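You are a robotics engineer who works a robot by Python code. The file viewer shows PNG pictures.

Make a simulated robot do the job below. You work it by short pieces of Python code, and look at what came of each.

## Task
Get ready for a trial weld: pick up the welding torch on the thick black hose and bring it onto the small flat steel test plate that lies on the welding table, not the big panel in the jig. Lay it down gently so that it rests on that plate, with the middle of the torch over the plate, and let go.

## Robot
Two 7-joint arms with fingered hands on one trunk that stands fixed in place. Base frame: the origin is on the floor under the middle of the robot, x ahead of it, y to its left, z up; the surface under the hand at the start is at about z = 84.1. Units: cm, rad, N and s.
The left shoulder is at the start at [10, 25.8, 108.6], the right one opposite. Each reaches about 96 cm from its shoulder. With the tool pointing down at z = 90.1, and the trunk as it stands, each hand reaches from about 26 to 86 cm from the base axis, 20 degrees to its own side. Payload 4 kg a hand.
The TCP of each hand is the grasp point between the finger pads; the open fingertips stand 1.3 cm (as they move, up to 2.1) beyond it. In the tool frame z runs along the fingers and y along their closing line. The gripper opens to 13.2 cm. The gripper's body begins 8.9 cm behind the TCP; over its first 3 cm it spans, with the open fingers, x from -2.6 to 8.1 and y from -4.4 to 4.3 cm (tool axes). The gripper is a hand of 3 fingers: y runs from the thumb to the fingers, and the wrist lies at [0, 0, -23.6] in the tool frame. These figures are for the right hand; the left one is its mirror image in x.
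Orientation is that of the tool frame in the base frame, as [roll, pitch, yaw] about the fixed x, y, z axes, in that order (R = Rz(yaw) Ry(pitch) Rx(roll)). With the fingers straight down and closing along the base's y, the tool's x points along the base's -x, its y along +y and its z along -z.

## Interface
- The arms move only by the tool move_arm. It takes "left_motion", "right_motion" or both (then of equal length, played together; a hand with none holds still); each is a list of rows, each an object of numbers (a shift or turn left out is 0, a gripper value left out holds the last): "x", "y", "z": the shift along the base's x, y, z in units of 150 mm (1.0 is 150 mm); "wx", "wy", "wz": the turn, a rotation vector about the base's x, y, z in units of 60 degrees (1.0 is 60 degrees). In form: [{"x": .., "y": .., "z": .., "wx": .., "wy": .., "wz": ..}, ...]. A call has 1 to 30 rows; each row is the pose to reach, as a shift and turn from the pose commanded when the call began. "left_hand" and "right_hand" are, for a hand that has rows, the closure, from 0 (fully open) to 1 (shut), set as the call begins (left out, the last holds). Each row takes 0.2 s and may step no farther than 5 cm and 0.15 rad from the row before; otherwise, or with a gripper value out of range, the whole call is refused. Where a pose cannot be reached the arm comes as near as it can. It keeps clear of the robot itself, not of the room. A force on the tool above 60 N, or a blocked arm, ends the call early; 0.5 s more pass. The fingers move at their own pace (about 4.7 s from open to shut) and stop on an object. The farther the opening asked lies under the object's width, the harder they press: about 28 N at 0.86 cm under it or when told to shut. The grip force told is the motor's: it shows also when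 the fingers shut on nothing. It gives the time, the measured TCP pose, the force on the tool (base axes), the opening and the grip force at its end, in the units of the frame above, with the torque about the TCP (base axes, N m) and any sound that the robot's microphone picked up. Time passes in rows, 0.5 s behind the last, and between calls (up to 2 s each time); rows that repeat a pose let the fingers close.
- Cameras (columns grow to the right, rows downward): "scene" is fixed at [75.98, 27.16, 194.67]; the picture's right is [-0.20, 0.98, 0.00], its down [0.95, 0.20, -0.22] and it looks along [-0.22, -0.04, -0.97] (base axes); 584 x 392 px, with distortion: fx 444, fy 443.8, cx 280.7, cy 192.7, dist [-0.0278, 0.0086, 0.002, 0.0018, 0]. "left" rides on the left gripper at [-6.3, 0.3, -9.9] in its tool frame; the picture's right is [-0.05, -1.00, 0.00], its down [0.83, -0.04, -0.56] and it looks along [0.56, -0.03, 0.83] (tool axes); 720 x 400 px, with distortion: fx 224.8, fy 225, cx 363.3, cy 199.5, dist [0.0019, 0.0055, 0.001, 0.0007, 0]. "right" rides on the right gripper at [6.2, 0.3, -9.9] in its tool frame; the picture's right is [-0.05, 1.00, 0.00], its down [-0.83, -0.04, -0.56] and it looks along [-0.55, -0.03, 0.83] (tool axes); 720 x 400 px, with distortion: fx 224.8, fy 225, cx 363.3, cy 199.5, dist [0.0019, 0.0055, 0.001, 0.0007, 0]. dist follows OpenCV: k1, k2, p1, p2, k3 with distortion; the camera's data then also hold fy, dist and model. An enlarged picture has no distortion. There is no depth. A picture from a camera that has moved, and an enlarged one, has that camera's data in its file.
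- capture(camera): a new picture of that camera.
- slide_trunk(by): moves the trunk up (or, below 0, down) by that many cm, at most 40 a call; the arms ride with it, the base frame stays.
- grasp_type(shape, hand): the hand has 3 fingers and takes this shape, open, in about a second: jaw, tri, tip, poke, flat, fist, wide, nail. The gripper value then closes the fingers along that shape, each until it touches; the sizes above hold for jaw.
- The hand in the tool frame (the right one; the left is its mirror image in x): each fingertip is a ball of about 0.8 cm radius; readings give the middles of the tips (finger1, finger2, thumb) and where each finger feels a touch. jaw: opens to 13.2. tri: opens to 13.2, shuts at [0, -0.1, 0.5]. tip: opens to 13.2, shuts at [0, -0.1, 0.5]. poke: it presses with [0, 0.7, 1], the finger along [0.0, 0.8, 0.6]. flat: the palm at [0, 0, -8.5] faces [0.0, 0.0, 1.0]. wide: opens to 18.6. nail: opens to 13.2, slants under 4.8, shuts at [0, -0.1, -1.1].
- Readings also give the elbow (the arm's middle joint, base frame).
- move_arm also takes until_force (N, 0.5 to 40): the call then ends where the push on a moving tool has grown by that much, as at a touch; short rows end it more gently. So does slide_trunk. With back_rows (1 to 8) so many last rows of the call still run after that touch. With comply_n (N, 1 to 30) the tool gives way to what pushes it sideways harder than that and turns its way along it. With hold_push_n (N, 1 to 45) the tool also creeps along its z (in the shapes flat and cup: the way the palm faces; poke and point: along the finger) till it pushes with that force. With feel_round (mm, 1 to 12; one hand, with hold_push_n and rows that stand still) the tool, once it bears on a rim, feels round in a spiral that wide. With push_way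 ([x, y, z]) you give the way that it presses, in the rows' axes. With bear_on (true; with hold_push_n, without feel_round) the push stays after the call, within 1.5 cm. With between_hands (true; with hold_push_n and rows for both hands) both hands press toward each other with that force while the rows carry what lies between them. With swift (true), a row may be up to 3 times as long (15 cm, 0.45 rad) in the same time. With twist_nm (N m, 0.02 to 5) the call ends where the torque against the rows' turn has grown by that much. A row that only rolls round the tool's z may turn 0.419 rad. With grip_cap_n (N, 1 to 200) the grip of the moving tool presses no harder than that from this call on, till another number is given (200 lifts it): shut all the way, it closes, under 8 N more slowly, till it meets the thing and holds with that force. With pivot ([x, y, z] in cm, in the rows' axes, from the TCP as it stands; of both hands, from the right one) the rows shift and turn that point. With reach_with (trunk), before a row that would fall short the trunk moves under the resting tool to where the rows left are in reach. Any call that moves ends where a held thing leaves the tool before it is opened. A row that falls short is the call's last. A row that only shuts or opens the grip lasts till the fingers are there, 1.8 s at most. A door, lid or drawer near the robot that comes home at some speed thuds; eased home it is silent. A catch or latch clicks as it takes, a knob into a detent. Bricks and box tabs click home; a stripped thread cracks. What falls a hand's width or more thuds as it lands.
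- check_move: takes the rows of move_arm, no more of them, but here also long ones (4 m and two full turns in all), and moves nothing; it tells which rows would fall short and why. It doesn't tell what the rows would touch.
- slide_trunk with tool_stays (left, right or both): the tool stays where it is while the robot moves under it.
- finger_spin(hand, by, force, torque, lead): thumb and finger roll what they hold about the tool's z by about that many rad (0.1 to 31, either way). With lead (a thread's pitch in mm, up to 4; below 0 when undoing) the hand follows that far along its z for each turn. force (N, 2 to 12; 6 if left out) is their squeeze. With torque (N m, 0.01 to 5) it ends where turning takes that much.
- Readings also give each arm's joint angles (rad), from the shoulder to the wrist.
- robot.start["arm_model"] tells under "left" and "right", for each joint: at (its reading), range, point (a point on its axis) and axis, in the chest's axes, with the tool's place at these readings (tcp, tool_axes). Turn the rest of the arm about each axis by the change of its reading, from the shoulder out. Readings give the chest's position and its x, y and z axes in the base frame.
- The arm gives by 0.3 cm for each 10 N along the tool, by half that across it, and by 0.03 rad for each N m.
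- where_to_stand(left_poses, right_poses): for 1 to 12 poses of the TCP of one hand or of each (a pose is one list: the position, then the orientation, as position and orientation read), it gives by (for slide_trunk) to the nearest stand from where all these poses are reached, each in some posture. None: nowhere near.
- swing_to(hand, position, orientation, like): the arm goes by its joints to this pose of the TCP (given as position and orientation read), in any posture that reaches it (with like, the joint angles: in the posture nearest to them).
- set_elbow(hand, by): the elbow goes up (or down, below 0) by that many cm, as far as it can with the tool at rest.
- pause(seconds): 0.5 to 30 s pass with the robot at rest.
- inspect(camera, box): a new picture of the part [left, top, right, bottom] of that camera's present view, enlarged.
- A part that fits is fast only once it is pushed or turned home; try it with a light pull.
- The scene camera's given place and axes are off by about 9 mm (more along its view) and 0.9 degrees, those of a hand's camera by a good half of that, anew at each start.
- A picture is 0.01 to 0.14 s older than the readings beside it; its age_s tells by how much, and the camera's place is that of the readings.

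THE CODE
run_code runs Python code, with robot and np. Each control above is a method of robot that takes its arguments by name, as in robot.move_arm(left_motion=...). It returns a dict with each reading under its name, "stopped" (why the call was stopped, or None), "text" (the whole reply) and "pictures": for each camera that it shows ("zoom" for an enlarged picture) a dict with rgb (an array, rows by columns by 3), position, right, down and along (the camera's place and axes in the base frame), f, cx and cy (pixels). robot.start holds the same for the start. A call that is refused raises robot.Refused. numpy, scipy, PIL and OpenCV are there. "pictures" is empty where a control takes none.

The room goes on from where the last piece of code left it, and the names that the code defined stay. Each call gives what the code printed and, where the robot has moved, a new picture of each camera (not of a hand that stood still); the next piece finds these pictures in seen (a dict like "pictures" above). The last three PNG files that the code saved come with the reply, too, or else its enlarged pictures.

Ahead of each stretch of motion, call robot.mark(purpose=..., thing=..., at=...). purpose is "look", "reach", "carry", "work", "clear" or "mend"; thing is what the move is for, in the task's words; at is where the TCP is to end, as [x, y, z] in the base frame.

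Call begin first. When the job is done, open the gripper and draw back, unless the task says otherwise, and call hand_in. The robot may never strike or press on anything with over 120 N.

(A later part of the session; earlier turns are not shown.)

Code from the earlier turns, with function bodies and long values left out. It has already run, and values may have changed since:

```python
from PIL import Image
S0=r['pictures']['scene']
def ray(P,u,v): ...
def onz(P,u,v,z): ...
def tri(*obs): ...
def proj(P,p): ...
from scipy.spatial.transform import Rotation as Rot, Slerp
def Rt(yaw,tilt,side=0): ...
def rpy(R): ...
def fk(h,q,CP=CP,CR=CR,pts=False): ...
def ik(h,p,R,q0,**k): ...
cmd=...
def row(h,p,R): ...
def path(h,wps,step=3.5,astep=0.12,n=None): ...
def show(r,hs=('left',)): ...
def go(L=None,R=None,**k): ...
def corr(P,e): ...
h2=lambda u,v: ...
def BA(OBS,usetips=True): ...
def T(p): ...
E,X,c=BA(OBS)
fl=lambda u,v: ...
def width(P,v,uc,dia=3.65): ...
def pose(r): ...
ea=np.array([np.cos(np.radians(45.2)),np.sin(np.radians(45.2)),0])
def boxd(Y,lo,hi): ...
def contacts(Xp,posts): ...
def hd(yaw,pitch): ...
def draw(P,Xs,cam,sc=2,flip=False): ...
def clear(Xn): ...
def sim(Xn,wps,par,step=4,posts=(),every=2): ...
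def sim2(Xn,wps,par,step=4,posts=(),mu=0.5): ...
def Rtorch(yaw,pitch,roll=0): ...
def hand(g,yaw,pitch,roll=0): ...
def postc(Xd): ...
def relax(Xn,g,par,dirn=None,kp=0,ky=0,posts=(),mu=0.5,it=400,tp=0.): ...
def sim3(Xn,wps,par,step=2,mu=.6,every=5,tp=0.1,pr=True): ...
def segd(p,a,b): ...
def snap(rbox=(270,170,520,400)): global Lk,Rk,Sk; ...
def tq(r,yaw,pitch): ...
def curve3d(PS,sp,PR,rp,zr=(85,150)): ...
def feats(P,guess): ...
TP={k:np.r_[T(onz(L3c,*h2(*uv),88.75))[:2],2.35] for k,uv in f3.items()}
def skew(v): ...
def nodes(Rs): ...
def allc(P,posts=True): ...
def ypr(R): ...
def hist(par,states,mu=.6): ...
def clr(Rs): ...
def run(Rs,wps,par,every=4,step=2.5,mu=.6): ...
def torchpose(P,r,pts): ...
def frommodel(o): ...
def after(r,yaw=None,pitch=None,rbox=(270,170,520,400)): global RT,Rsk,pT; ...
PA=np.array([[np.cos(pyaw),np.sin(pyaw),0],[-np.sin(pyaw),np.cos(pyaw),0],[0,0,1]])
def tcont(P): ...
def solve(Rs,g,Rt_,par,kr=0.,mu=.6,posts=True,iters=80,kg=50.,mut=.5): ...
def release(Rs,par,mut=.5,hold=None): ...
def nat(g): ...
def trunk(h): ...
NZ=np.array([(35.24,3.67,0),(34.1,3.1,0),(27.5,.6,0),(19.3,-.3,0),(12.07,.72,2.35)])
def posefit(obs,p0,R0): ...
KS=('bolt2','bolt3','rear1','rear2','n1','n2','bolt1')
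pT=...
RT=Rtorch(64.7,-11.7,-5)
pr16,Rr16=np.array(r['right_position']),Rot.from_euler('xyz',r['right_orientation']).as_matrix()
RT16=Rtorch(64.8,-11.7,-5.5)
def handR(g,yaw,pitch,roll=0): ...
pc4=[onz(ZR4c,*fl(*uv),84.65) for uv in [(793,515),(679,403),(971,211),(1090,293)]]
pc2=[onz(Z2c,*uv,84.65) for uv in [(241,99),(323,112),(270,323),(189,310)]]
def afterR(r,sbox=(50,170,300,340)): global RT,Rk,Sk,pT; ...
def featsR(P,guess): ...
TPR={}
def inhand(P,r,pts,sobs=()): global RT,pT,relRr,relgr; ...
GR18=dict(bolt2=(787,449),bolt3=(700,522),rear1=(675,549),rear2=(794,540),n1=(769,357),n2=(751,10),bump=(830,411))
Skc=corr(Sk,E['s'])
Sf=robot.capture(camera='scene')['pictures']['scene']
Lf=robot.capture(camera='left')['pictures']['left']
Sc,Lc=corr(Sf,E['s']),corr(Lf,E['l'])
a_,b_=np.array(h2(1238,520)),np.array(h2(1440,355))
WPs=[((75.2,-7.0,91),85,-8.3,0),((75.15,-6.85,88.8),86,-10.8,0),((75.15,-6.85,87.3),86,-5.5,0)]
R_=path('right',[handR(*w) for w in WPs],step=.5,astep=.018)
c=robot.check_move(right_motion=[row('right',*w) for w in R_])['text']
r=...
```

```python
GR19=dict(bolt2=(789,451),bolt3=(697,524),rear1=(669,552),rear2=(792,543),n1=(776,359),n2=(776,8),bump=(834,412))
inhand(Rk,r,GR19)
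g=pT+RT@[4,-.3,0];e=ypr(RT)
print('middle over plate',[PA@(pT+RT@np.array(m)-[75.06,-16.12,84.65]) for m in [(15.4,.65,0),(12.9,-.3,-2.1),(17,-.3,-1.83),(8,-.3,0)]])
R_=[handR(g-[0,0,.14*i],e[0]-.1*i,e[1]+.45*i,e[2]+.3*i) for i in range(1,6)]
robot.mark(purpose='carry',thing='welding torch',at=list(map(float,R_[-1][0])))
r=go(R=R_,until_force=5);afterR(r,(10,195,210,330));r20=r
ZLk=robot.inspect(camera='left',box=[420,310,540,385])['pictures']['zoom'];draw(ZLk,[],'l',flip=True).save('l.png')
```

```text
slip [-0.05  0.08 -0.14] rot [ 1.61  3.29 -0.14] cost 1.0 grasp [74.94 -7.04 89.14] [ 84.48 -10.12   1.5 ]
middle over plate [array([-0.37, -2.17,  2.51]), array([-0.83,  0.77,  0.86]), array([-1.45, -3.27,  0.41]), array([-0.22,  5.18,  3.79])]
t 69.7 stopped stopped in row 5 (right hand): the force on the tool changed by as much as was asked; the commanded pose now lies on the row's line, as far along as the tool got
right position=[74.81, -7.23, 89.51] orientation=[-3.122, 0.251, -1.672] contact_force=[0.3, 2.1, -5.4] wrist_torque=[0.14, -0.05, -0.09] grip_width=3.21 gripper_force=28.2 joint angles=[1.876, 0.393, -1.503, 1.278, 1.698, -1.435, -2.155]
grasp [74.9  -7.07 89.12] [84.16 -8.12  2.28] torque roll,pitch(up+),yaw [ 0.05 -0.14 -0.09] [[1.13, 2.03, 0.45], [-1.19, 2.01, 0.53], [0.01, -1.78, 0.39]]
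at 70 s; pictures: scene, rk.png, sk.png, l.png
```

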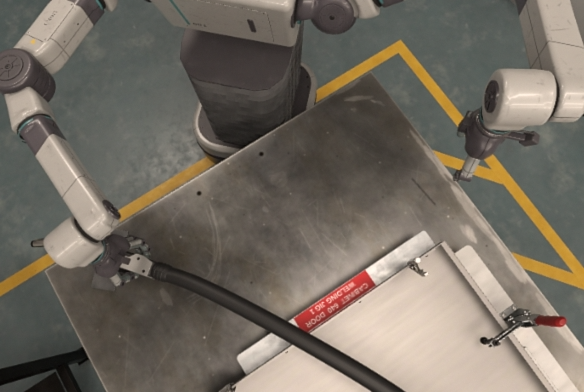

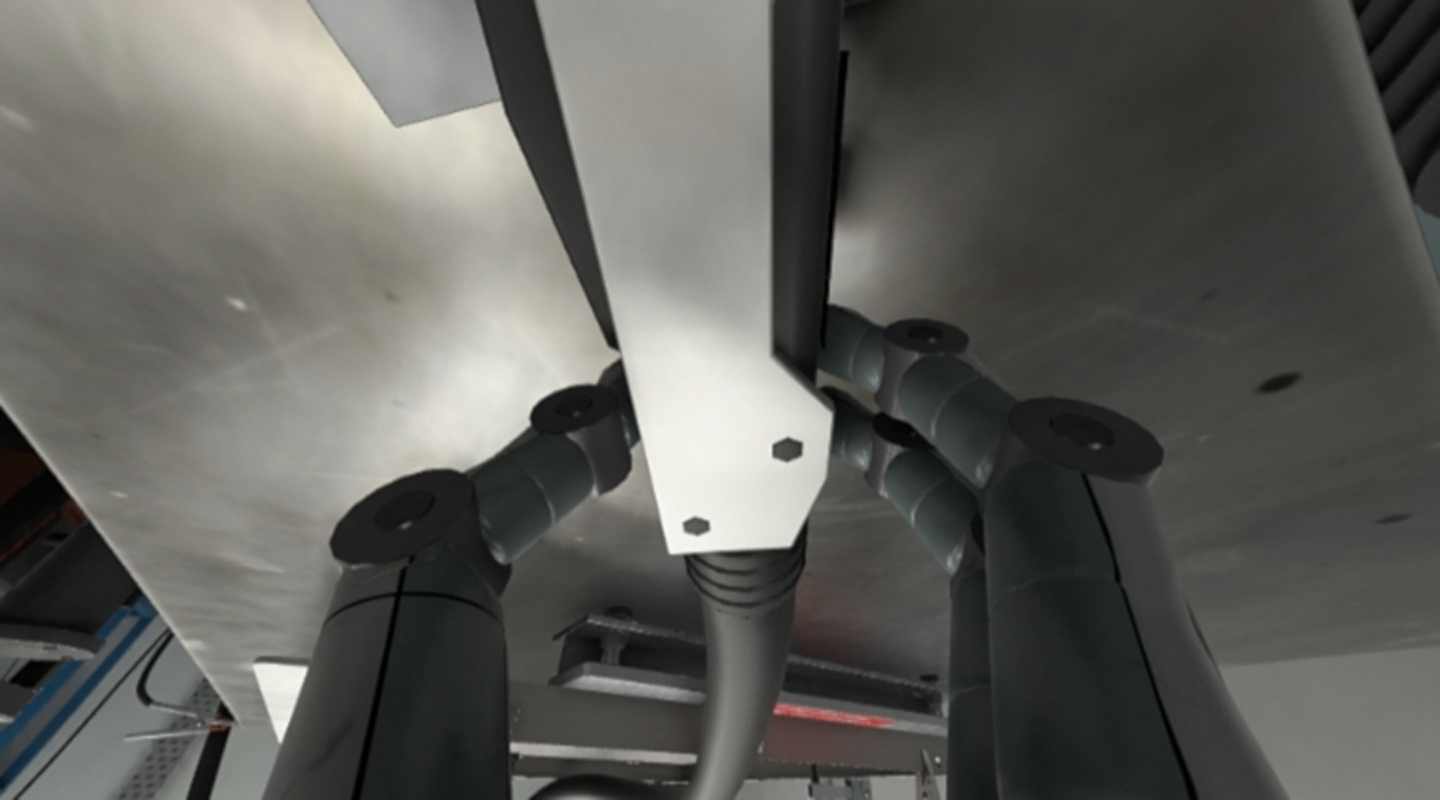

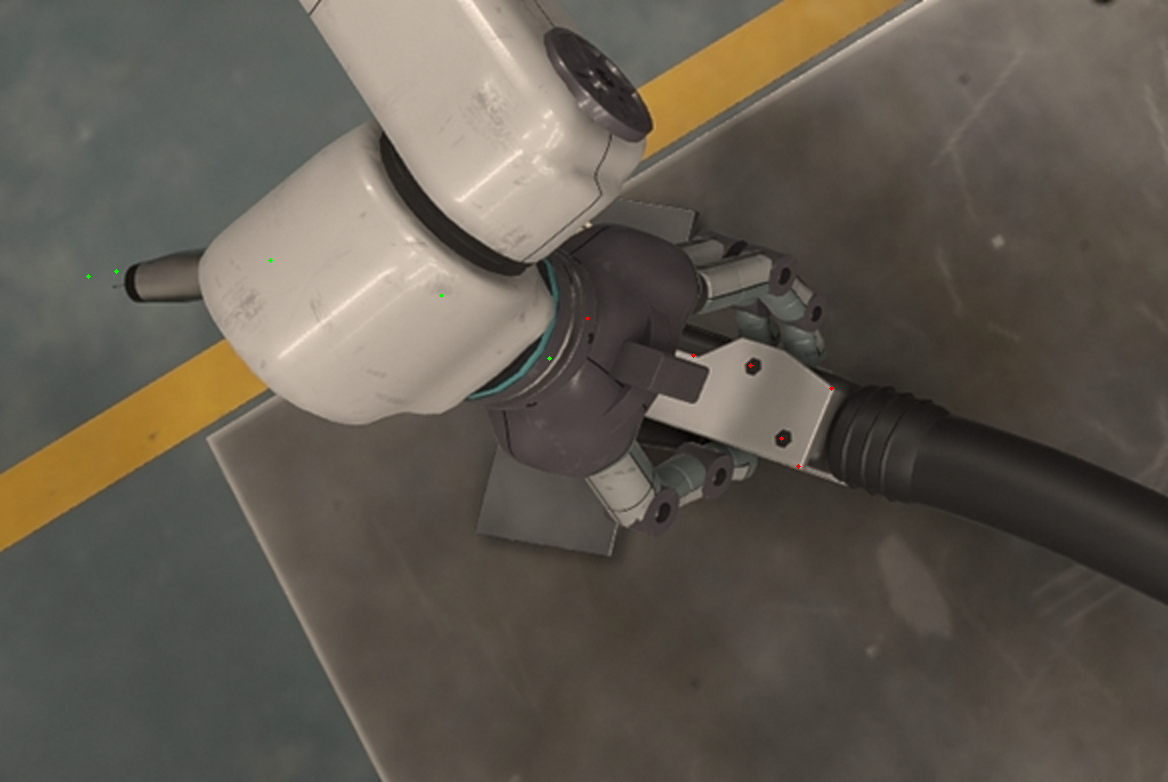

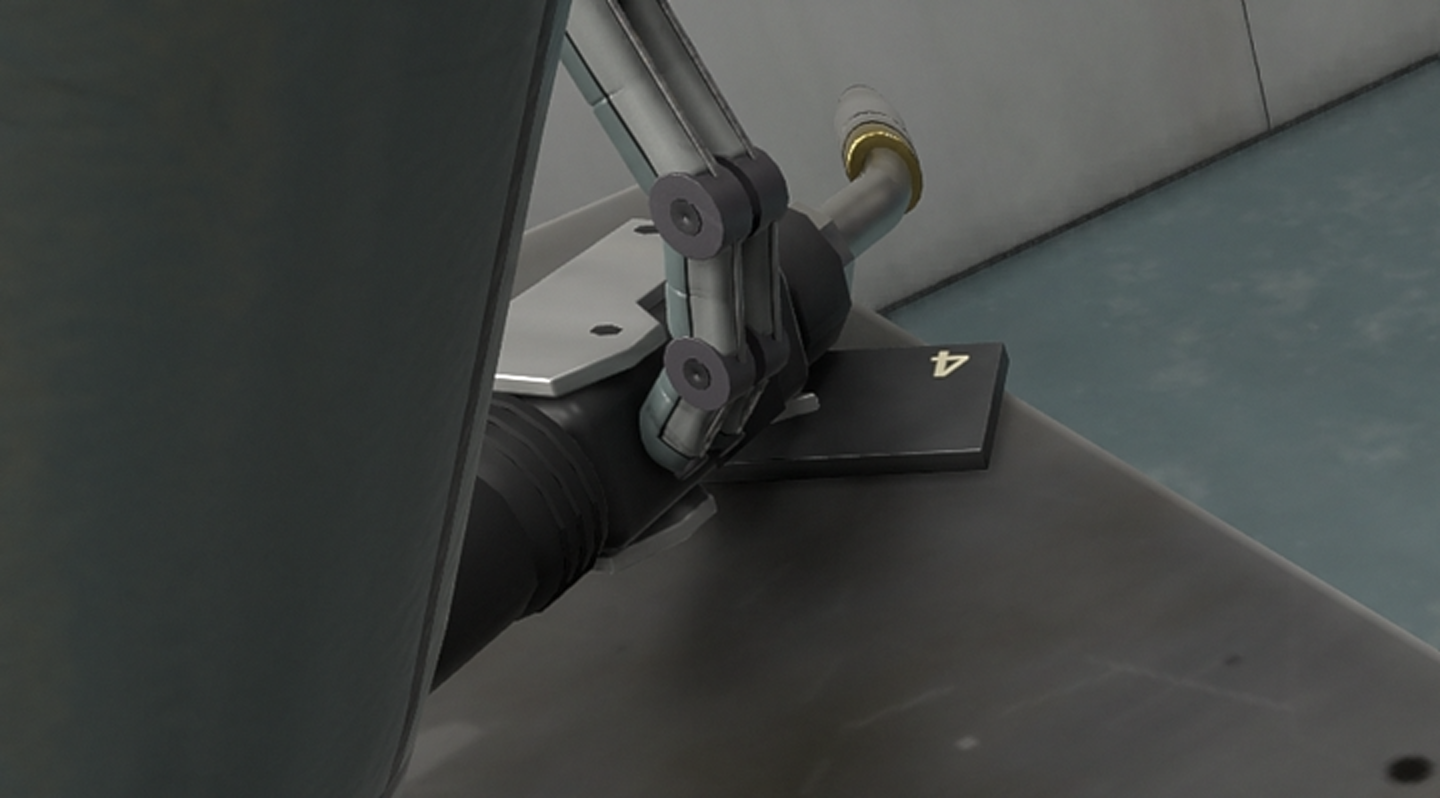

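```python
p,R=cmd['right']
R_=[(p+np.array([0,.03,-.2])*i,R) for i in (1,2)]
robot.mark(purpose='carry',thing='welding torch',at=list(map(float,R_[-1][0])))
r=go(R=R_);afterR(r,(10,195,210,330));r21=r
inhand(Rk,r,GR19)
ZLk=robot.inspect(camera='left',box=[420,310,540,385])['pictures']['zoom'];draw(ZLk,[],'l',flip=True).save('l.png')
```

```text
t 70.5 stopped None
right position=[75.0, -7.34, 89.45] orientation=[-3.121, 0.248, -1.671] contact_force=[0.1, 0.6, 0.2] wrist_torque=[0.13, -0.09, -0.05] grip_width=3.19 gripper_force=28.0 joint angles=[1.873, 0.389, -1.504, 1.276, 1.691, -1.433, -2.154]
grasp [75.09 -7.18 89.06] [84.21 -7.95  2.34] torque roll,pitch(up+),yaw [ 0.08 -0.14 -0.04] [[1.11, 2.05, 0.45], [-1.23, 2.06, 0.48], [0.04, -1.75, 0.38]]
slip [-0.05  0.11 -0.13] rot [ 2.05  3.32 -0.21] cost 1.1 grasp [75.11 -7.19 89.07] [84.15 -7.98  2.76]
at 70 s; pictures: scene, rk.png, sk.png, l.png
```

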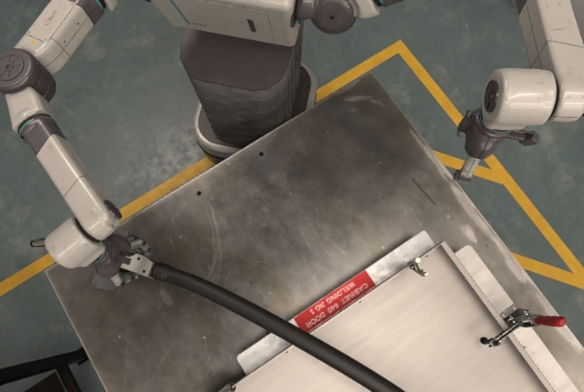

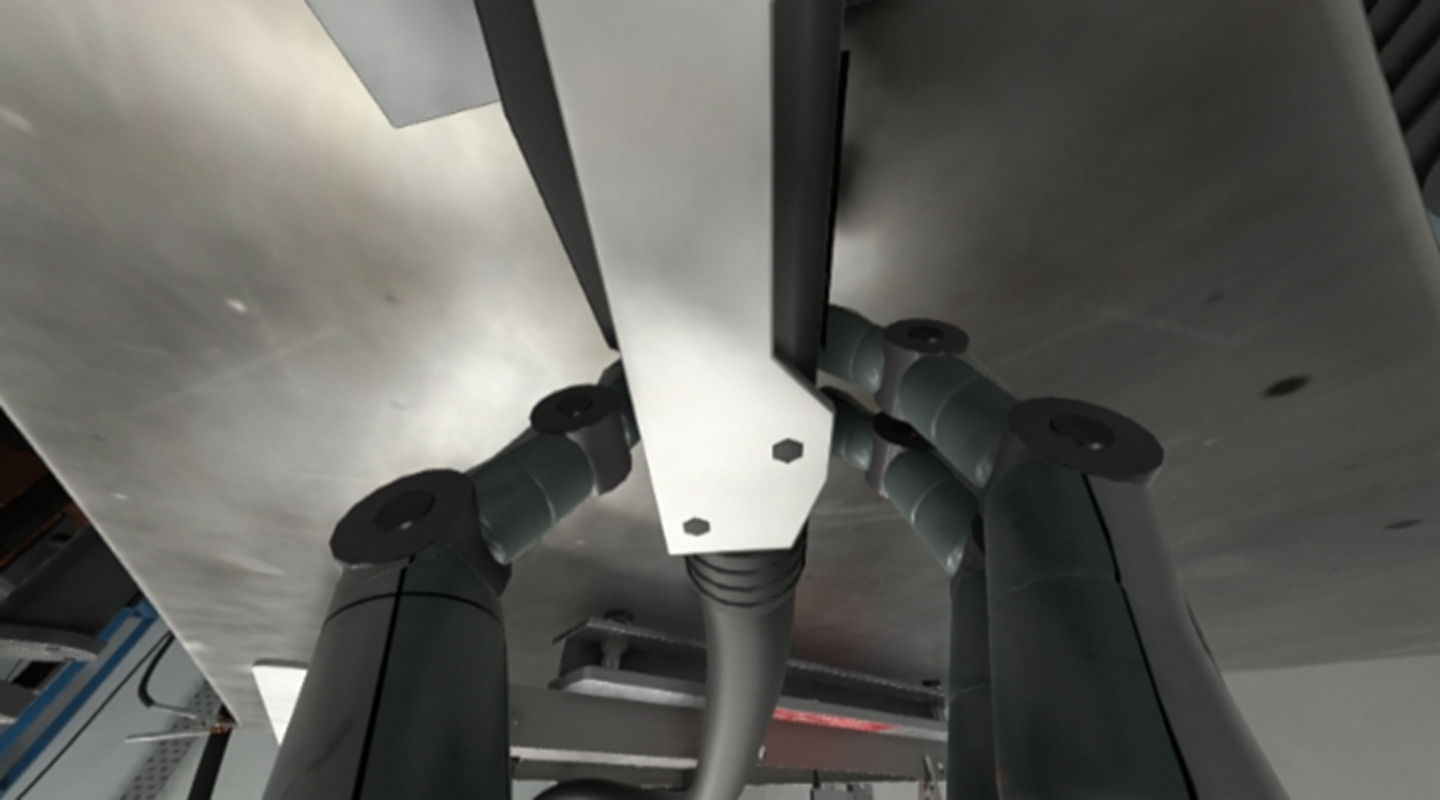

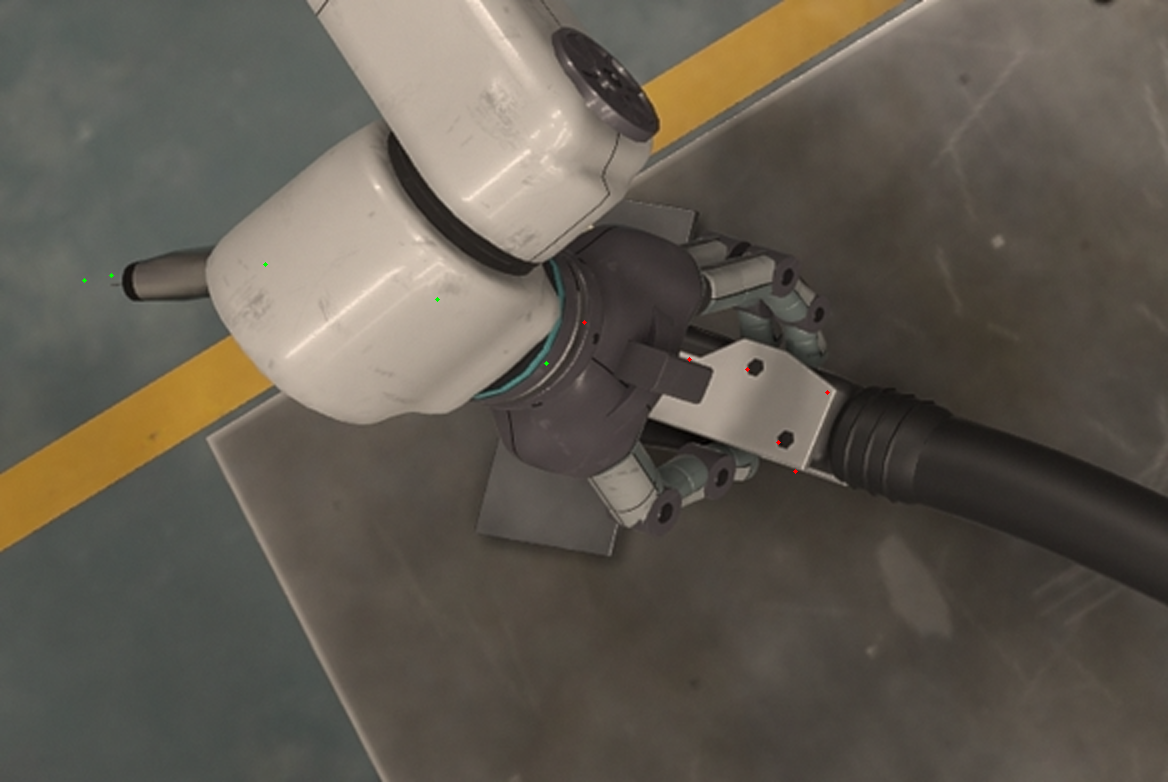

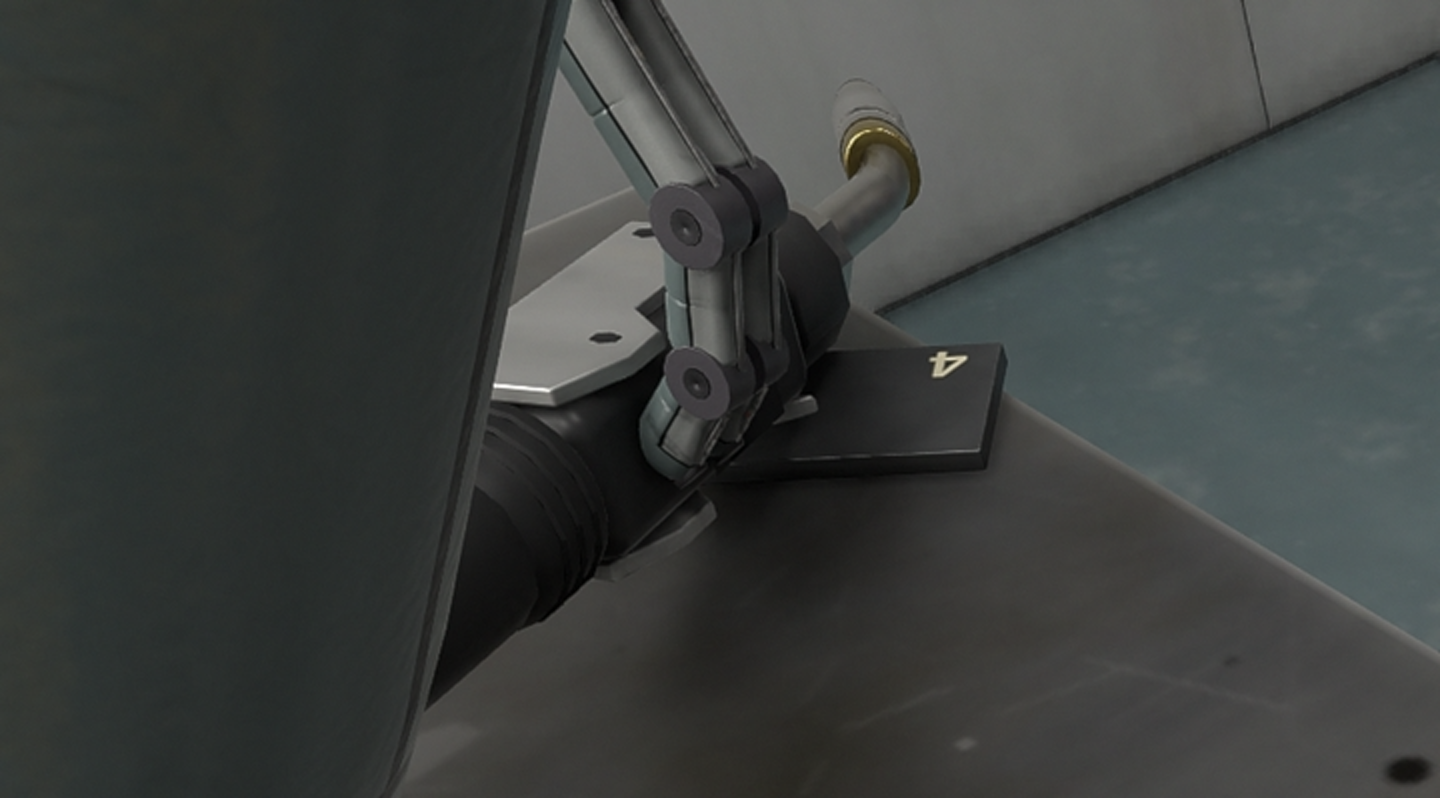

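```python
robot.mark(purpose='clear',thing='welding torch',at=[55,-22,106])
r=go(R=[cmd['right']],right_hand=0.4);afterR(r,(10,195,210,330));r22=r
ZLk=robot.inspect(camera='left',box=[420,310,540,385])['pictures']['zoom'];draw(ZLk,[],'l',flip=True).save('l.png')
```

```text
t 72.4 stopped None
right position=[74.97, -7.31, 89.46] orientation=[-3.121, 0.246, -1.671] contact_force=[1.3, 0.7, -0.2] wrist_torque=[-0.01, -0.01, 0.01] grip_width=7.83 gripper_force=0.1 joint angles=[1.873, 0.387, -1.503, 1.274, 1.691, -1.436, -2.154]
grasp [75.08 -7.16 89.08] [84.15 -7.86  2.76] torque roll,pitch(up+),yaw [0.01 0.01 0.01] None
at 72 s; pictures: scene, right, rk.png, sk.png, l.png
```

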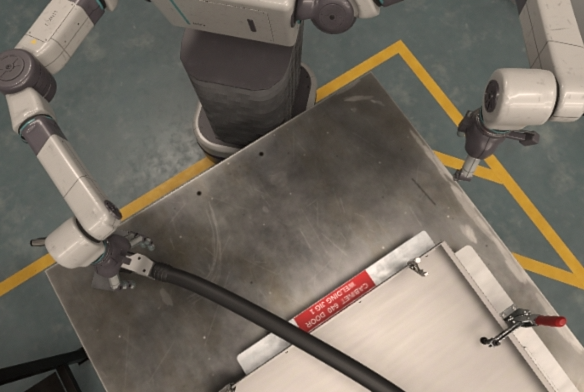

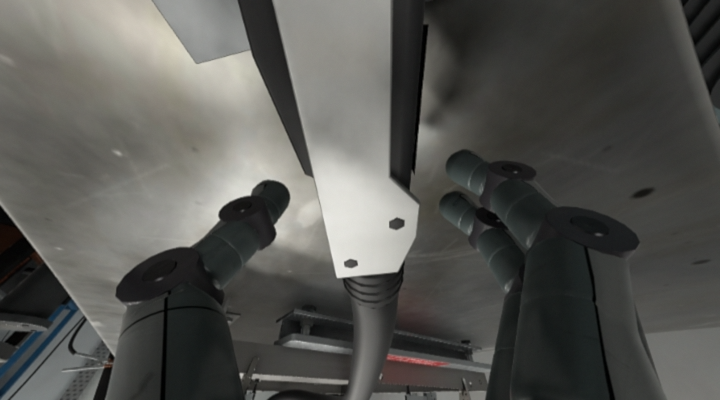

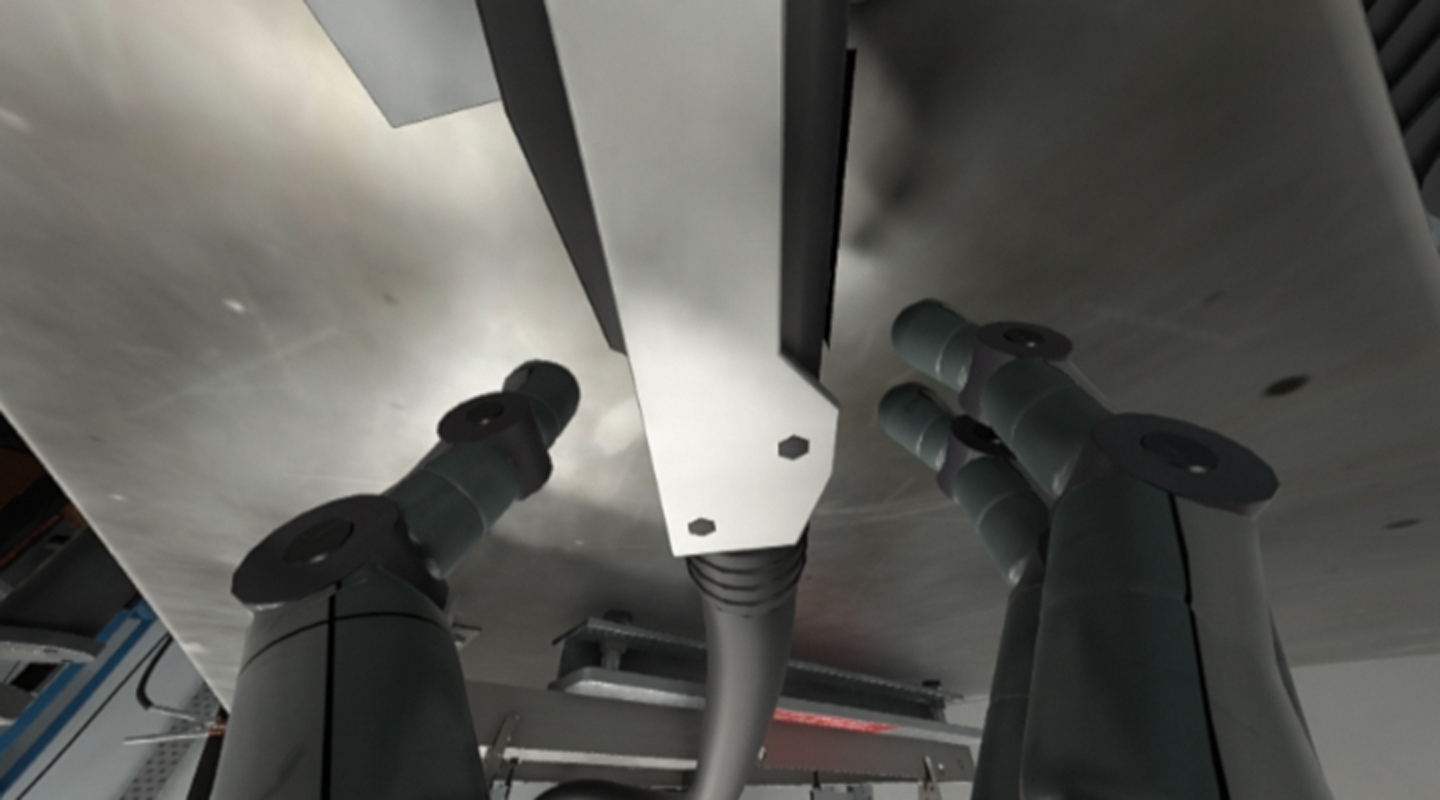

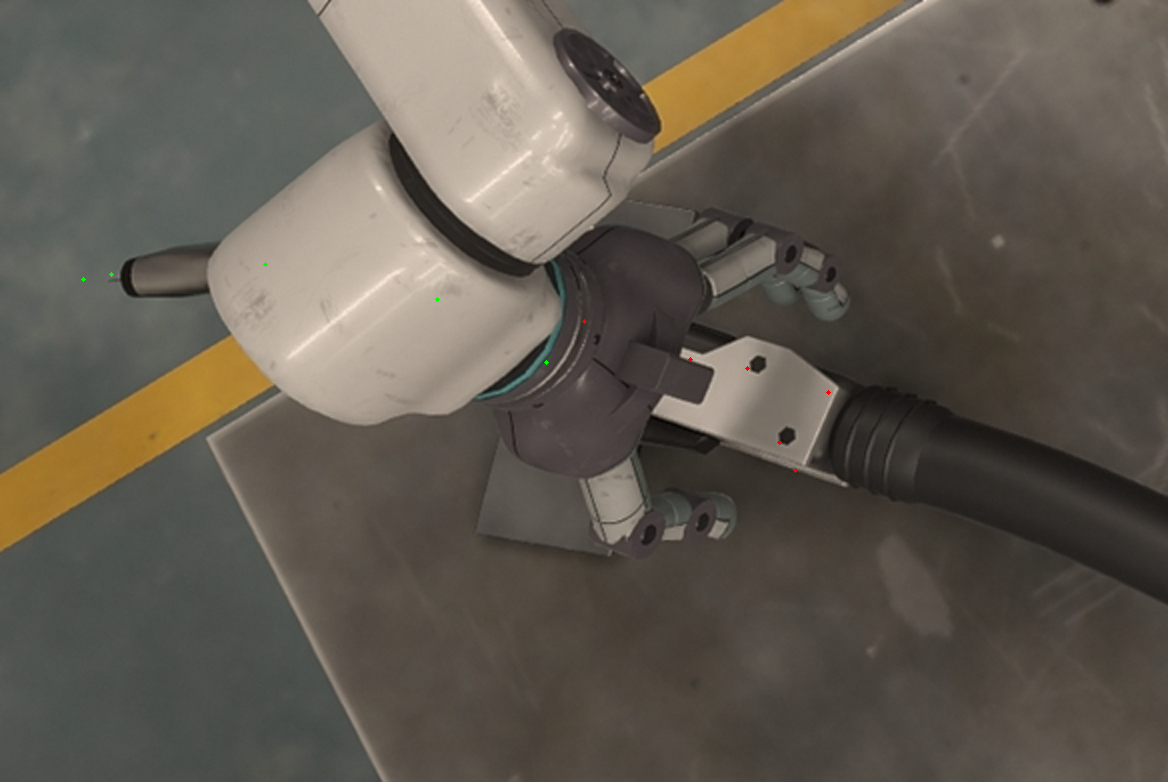

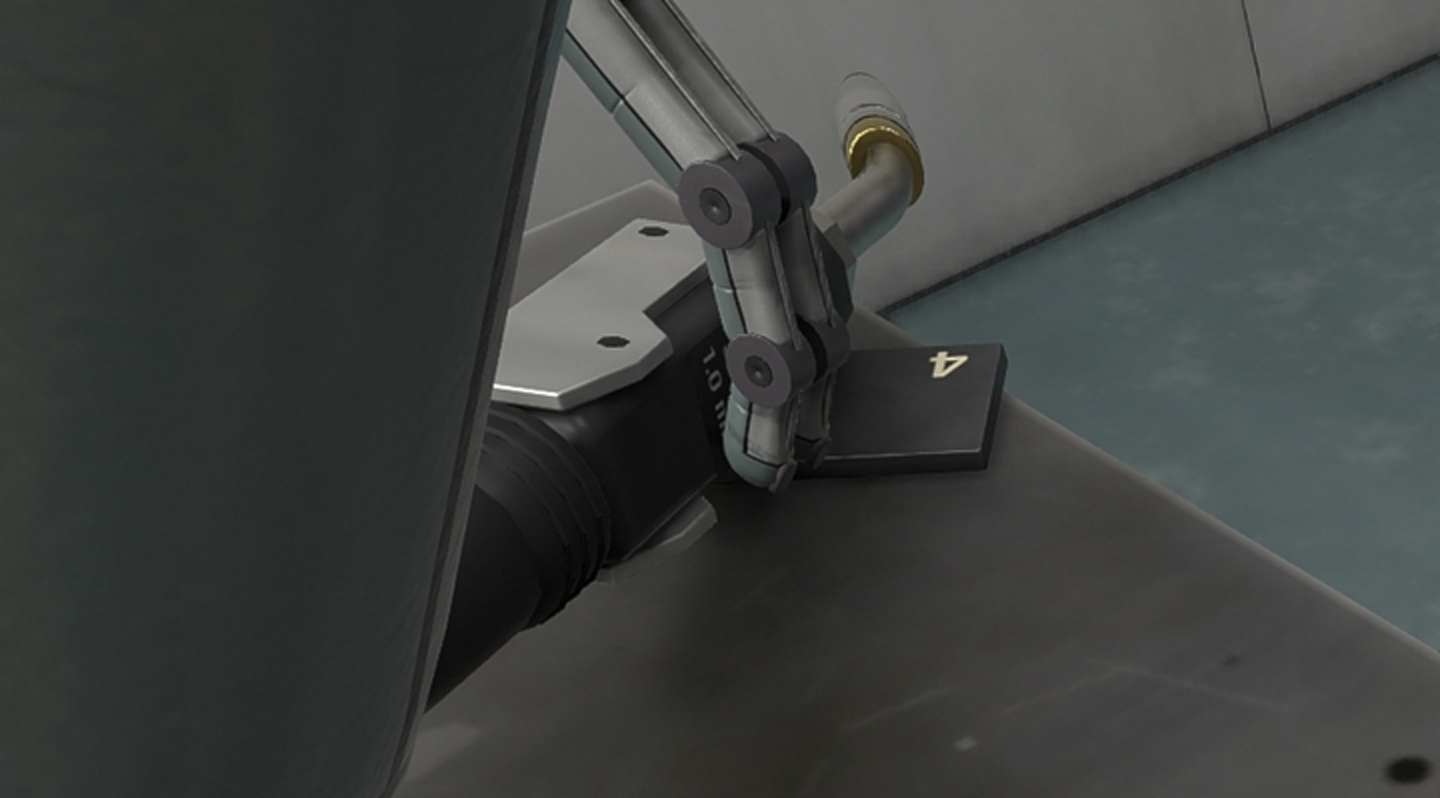

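```python
p,R=cmd['right']
R_=path('right',[(p-9*R[:,2],R),((62,-16,103),Rt(52,15)),((48,-19,100),Rt(12,15))],step=3.0,astep=.11)
c=robot.check_move(right_motion=[row('right',*w) for w in R_])['text'];print(len(R_),c)
if c.startswith('every'):
    robot.mark(purpose='clear',thing='welding torch',at=[48,-19,100])
    r=go(R=R_,right_hand=0.0);show(r,('right',))
    SF=robot.inspect(camera='scene',box=[20,200,190,315])['pictures']['zoom'];draw(SF,[],'s').save('sf.png')
    RF0=robot.capture(camera='right')['pictures']['right'];uv=proj(RF0,(75,-16,86))
    RF=robot.inspect(camera='right',box=[int(uv[0]-110),int(uv[1]-60),int(uv[0]+110),int(uv[1]+60)])['pictures']['zoom'];draw(RF,[],'r',flip=True).save('rf.png')
    ZLk=robot.inspect(camera='left',box=[420,310,540,385])['pictures']['zoom'];draw(ZLk,[],'l',flip=True).save('l.png')
```

```text
19 every row is in reach
right fingertips at the last pose, as now bent (base frame): [[46.1, -14.5, 99.0], [48.4, -14.1, 99.6], [49.2, -23.7, 99.5]]
t 76.6 stopped None
right position=[47.99, -18.99, 100.08] orientation=[-3.133, 0.253, -2.93] contact_force=[0.3, -0.3, -1.0] wrist_torque=[-0.02, -0.05, -0.01] grip_width=13.15 gripper_force=0.1 joint angles=[2.171, 1.105, -1.454, 2.477, 1.749, -1.614, -0.394]
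at 77 s; pictures: scene, right, sf.png, rf.png, l.png
```

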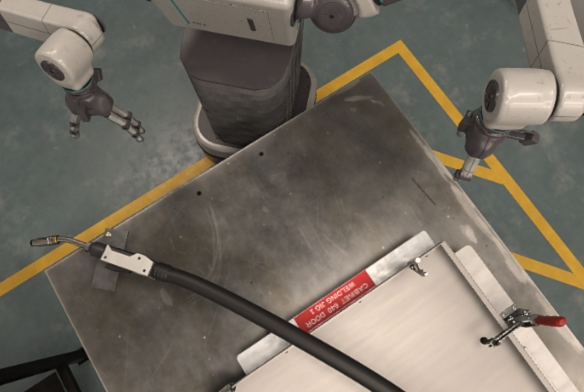

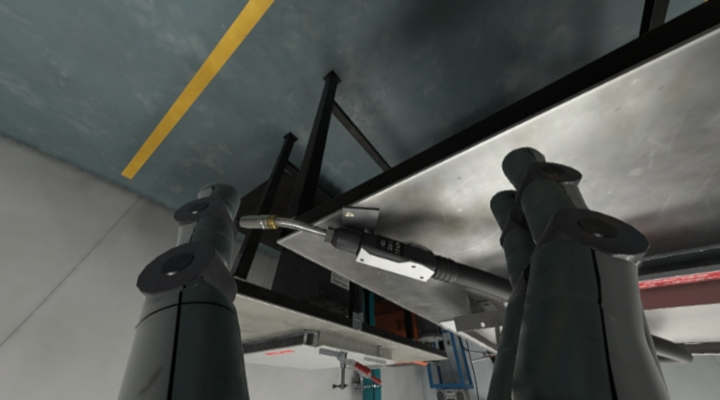

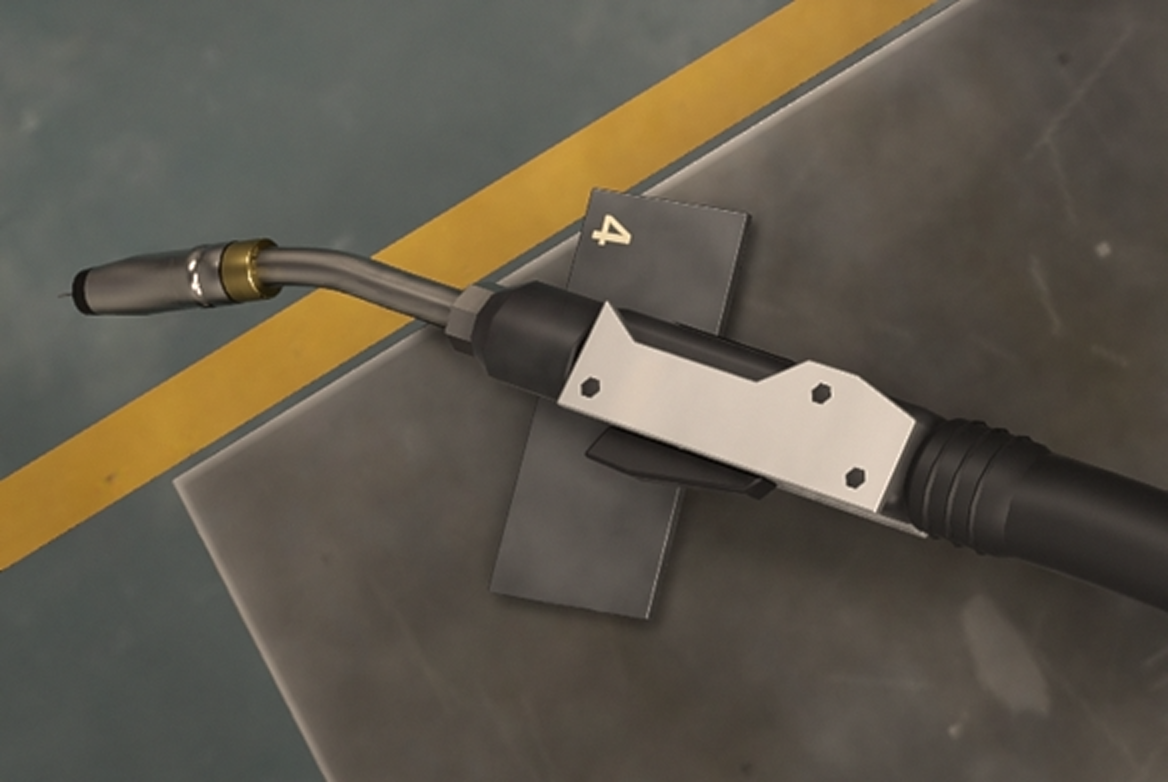

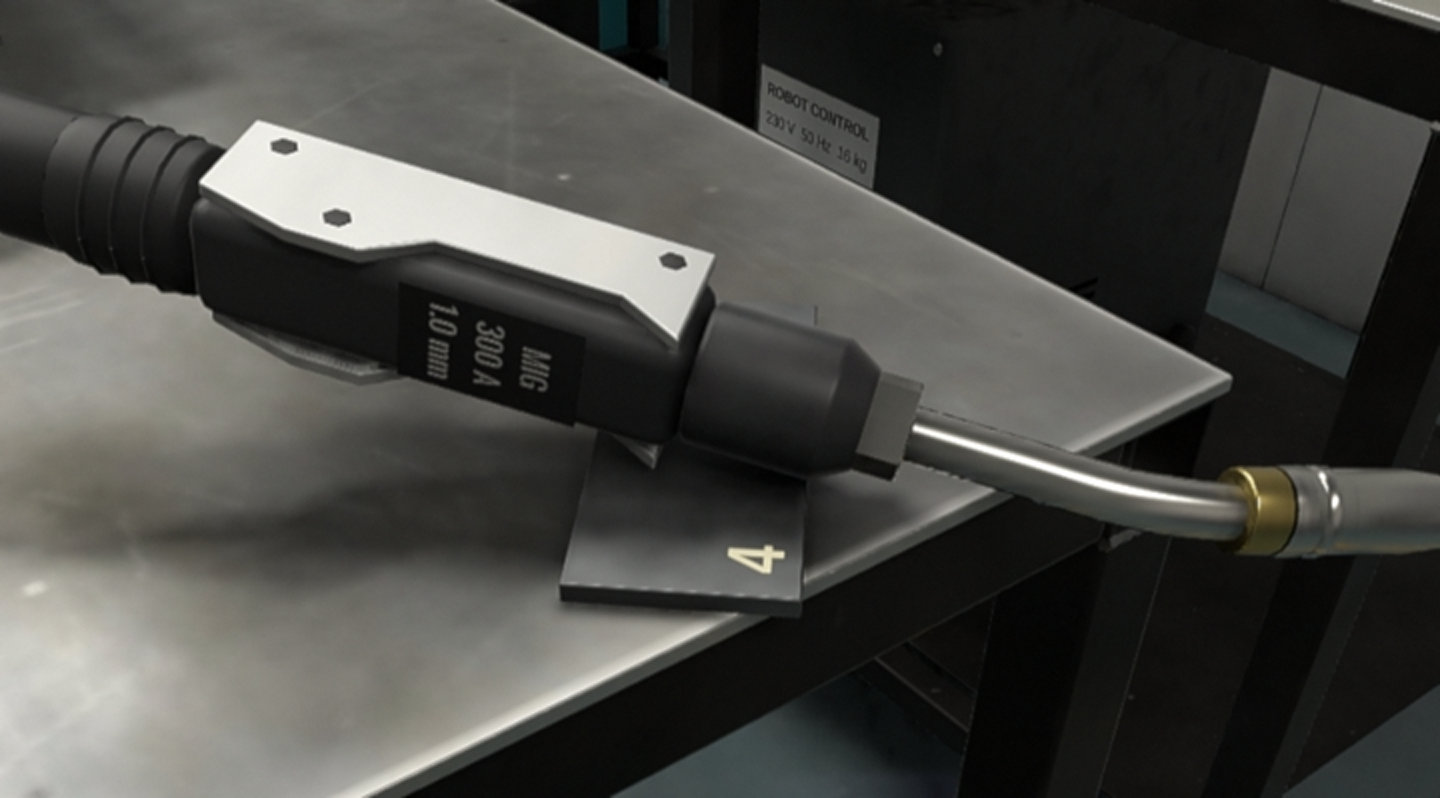

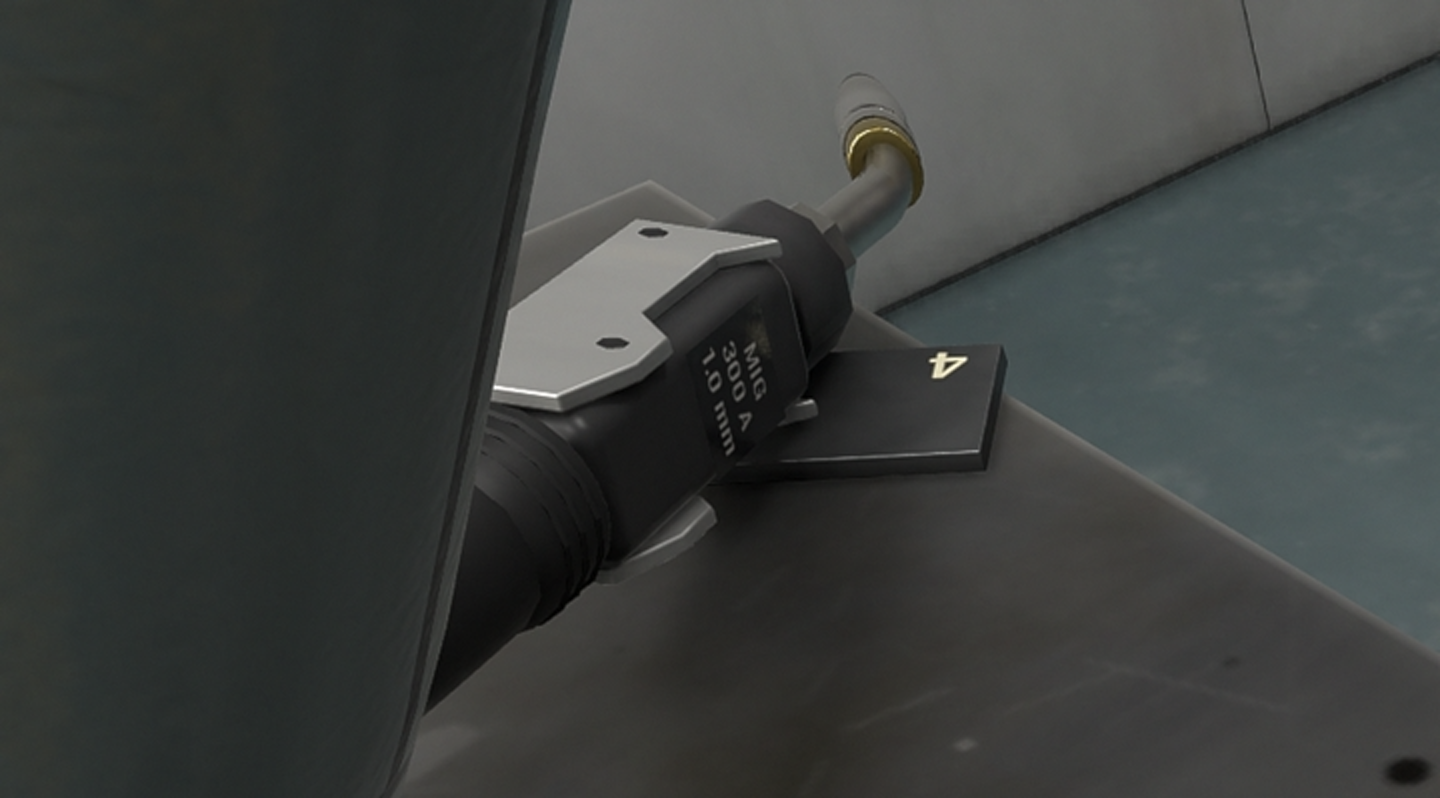

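```python
SFc,RFc=corr(SF,E['s']),corr(RF,E['r'])
def t2(a,b): return tri((SFc,*h2(*a)),(RFc,*fl(*b)))
c1,c2,c4=t2((592,188),(802,601)),t2((749,212),(561,585)),t2((490,591),(817,306));print(c1,c2,c4)
print('plate now',[onz(SFc,*h2(*uv),84.65) for uv in [(592,188),(749,212),(646,618),(490,591)]],'before',pc2)
unf=lambda u,v:(2*fl(u,v)[0]+.5,2*fl(u,v)[1]+.5)
obs=[('s',SF,TPR[k] if k in TPR else TP[k],uv) for k,uv in zip(KS,[(821,393),(855,477),(876,512),(916,421),(757,381),(634,343),(590,386)])]+[('s',SF,NZ[0],(58,296))]
obs+=[('r',RF,TPR[k] if k in TPR else TP[k],unf(*uv)) for k,uv in zip(KS,[(337,217),(284,146),(258,121),(199,180),(435,242),(622,295),(673,261)])]
pF,RFt=posefit(obs,pT,RT)
cen=(c2[0]+c4[0])/2
for n_,m in [('middle of full length',(15.4,.65,0)),('handle front',(12.9,-.3,-2.1)),('collar front',(16.6,-.3,-1.83)),('neck',(22,-.3,-.65)),('handle rear',(0,-.3,-2.1))]: print(n_,PA@(pF+RFt@np.array(m)-cen))
Sn=robot.capture(camera='scene')['pictures']['scene']
Image.fromarray(np.dstack([S0['rgb'].mean(2),Sn['rgb'].mean(2),Sn['rgb'].mean(2)]).astype('uint8')).resize((1168,784)).save('diff.png')
```

```text
(array([ 67.79, -19.42,  84.82]), [0.08, 0.08]) (array([ 67.46, -13.47,  84.82]), [0.1, 0.1]) (array([ 82.59, -18.6 ,  84.83]), [0.06, 0.06])
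plate now [array([ 67.76, -19.41,  84.65]), array([ 67.4 , -13.44,  84.65]), array([ 82.33, -12.83,  84.65]), array([ 82.59, -18.61,  84.65])] before [array([ 67.84, -19.42,  84.65]), array([ 67.52, -13.47,  84.65]), array([ 82.3 , -12.83,  84.65]), array([ 82.62, -18.53,  84.65])]
cost 17.2 grasp [74.86 -6.74 88.95] [ 84.2  -10.02   6.3 ]
middle of full length [-0.47 -1.97  2.25]
handle front [-0.73  0.95  0.52]
collar front [-1.33 -2.69  0.14]
neck [-2.31 -8.13  0.36]
handle rear [ 1.23 13.5   2.77]
at 77 s; pictures: diff.png
```

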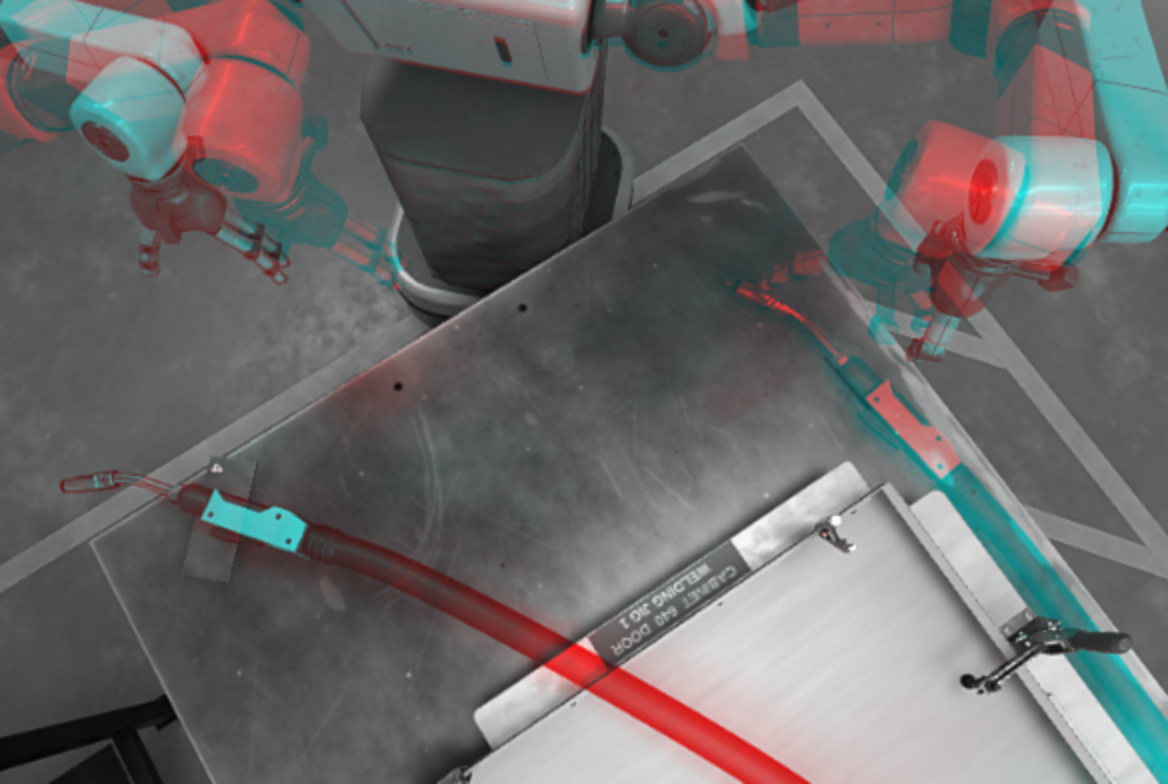

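Request:
hand_in()

```text
Handed in.
```

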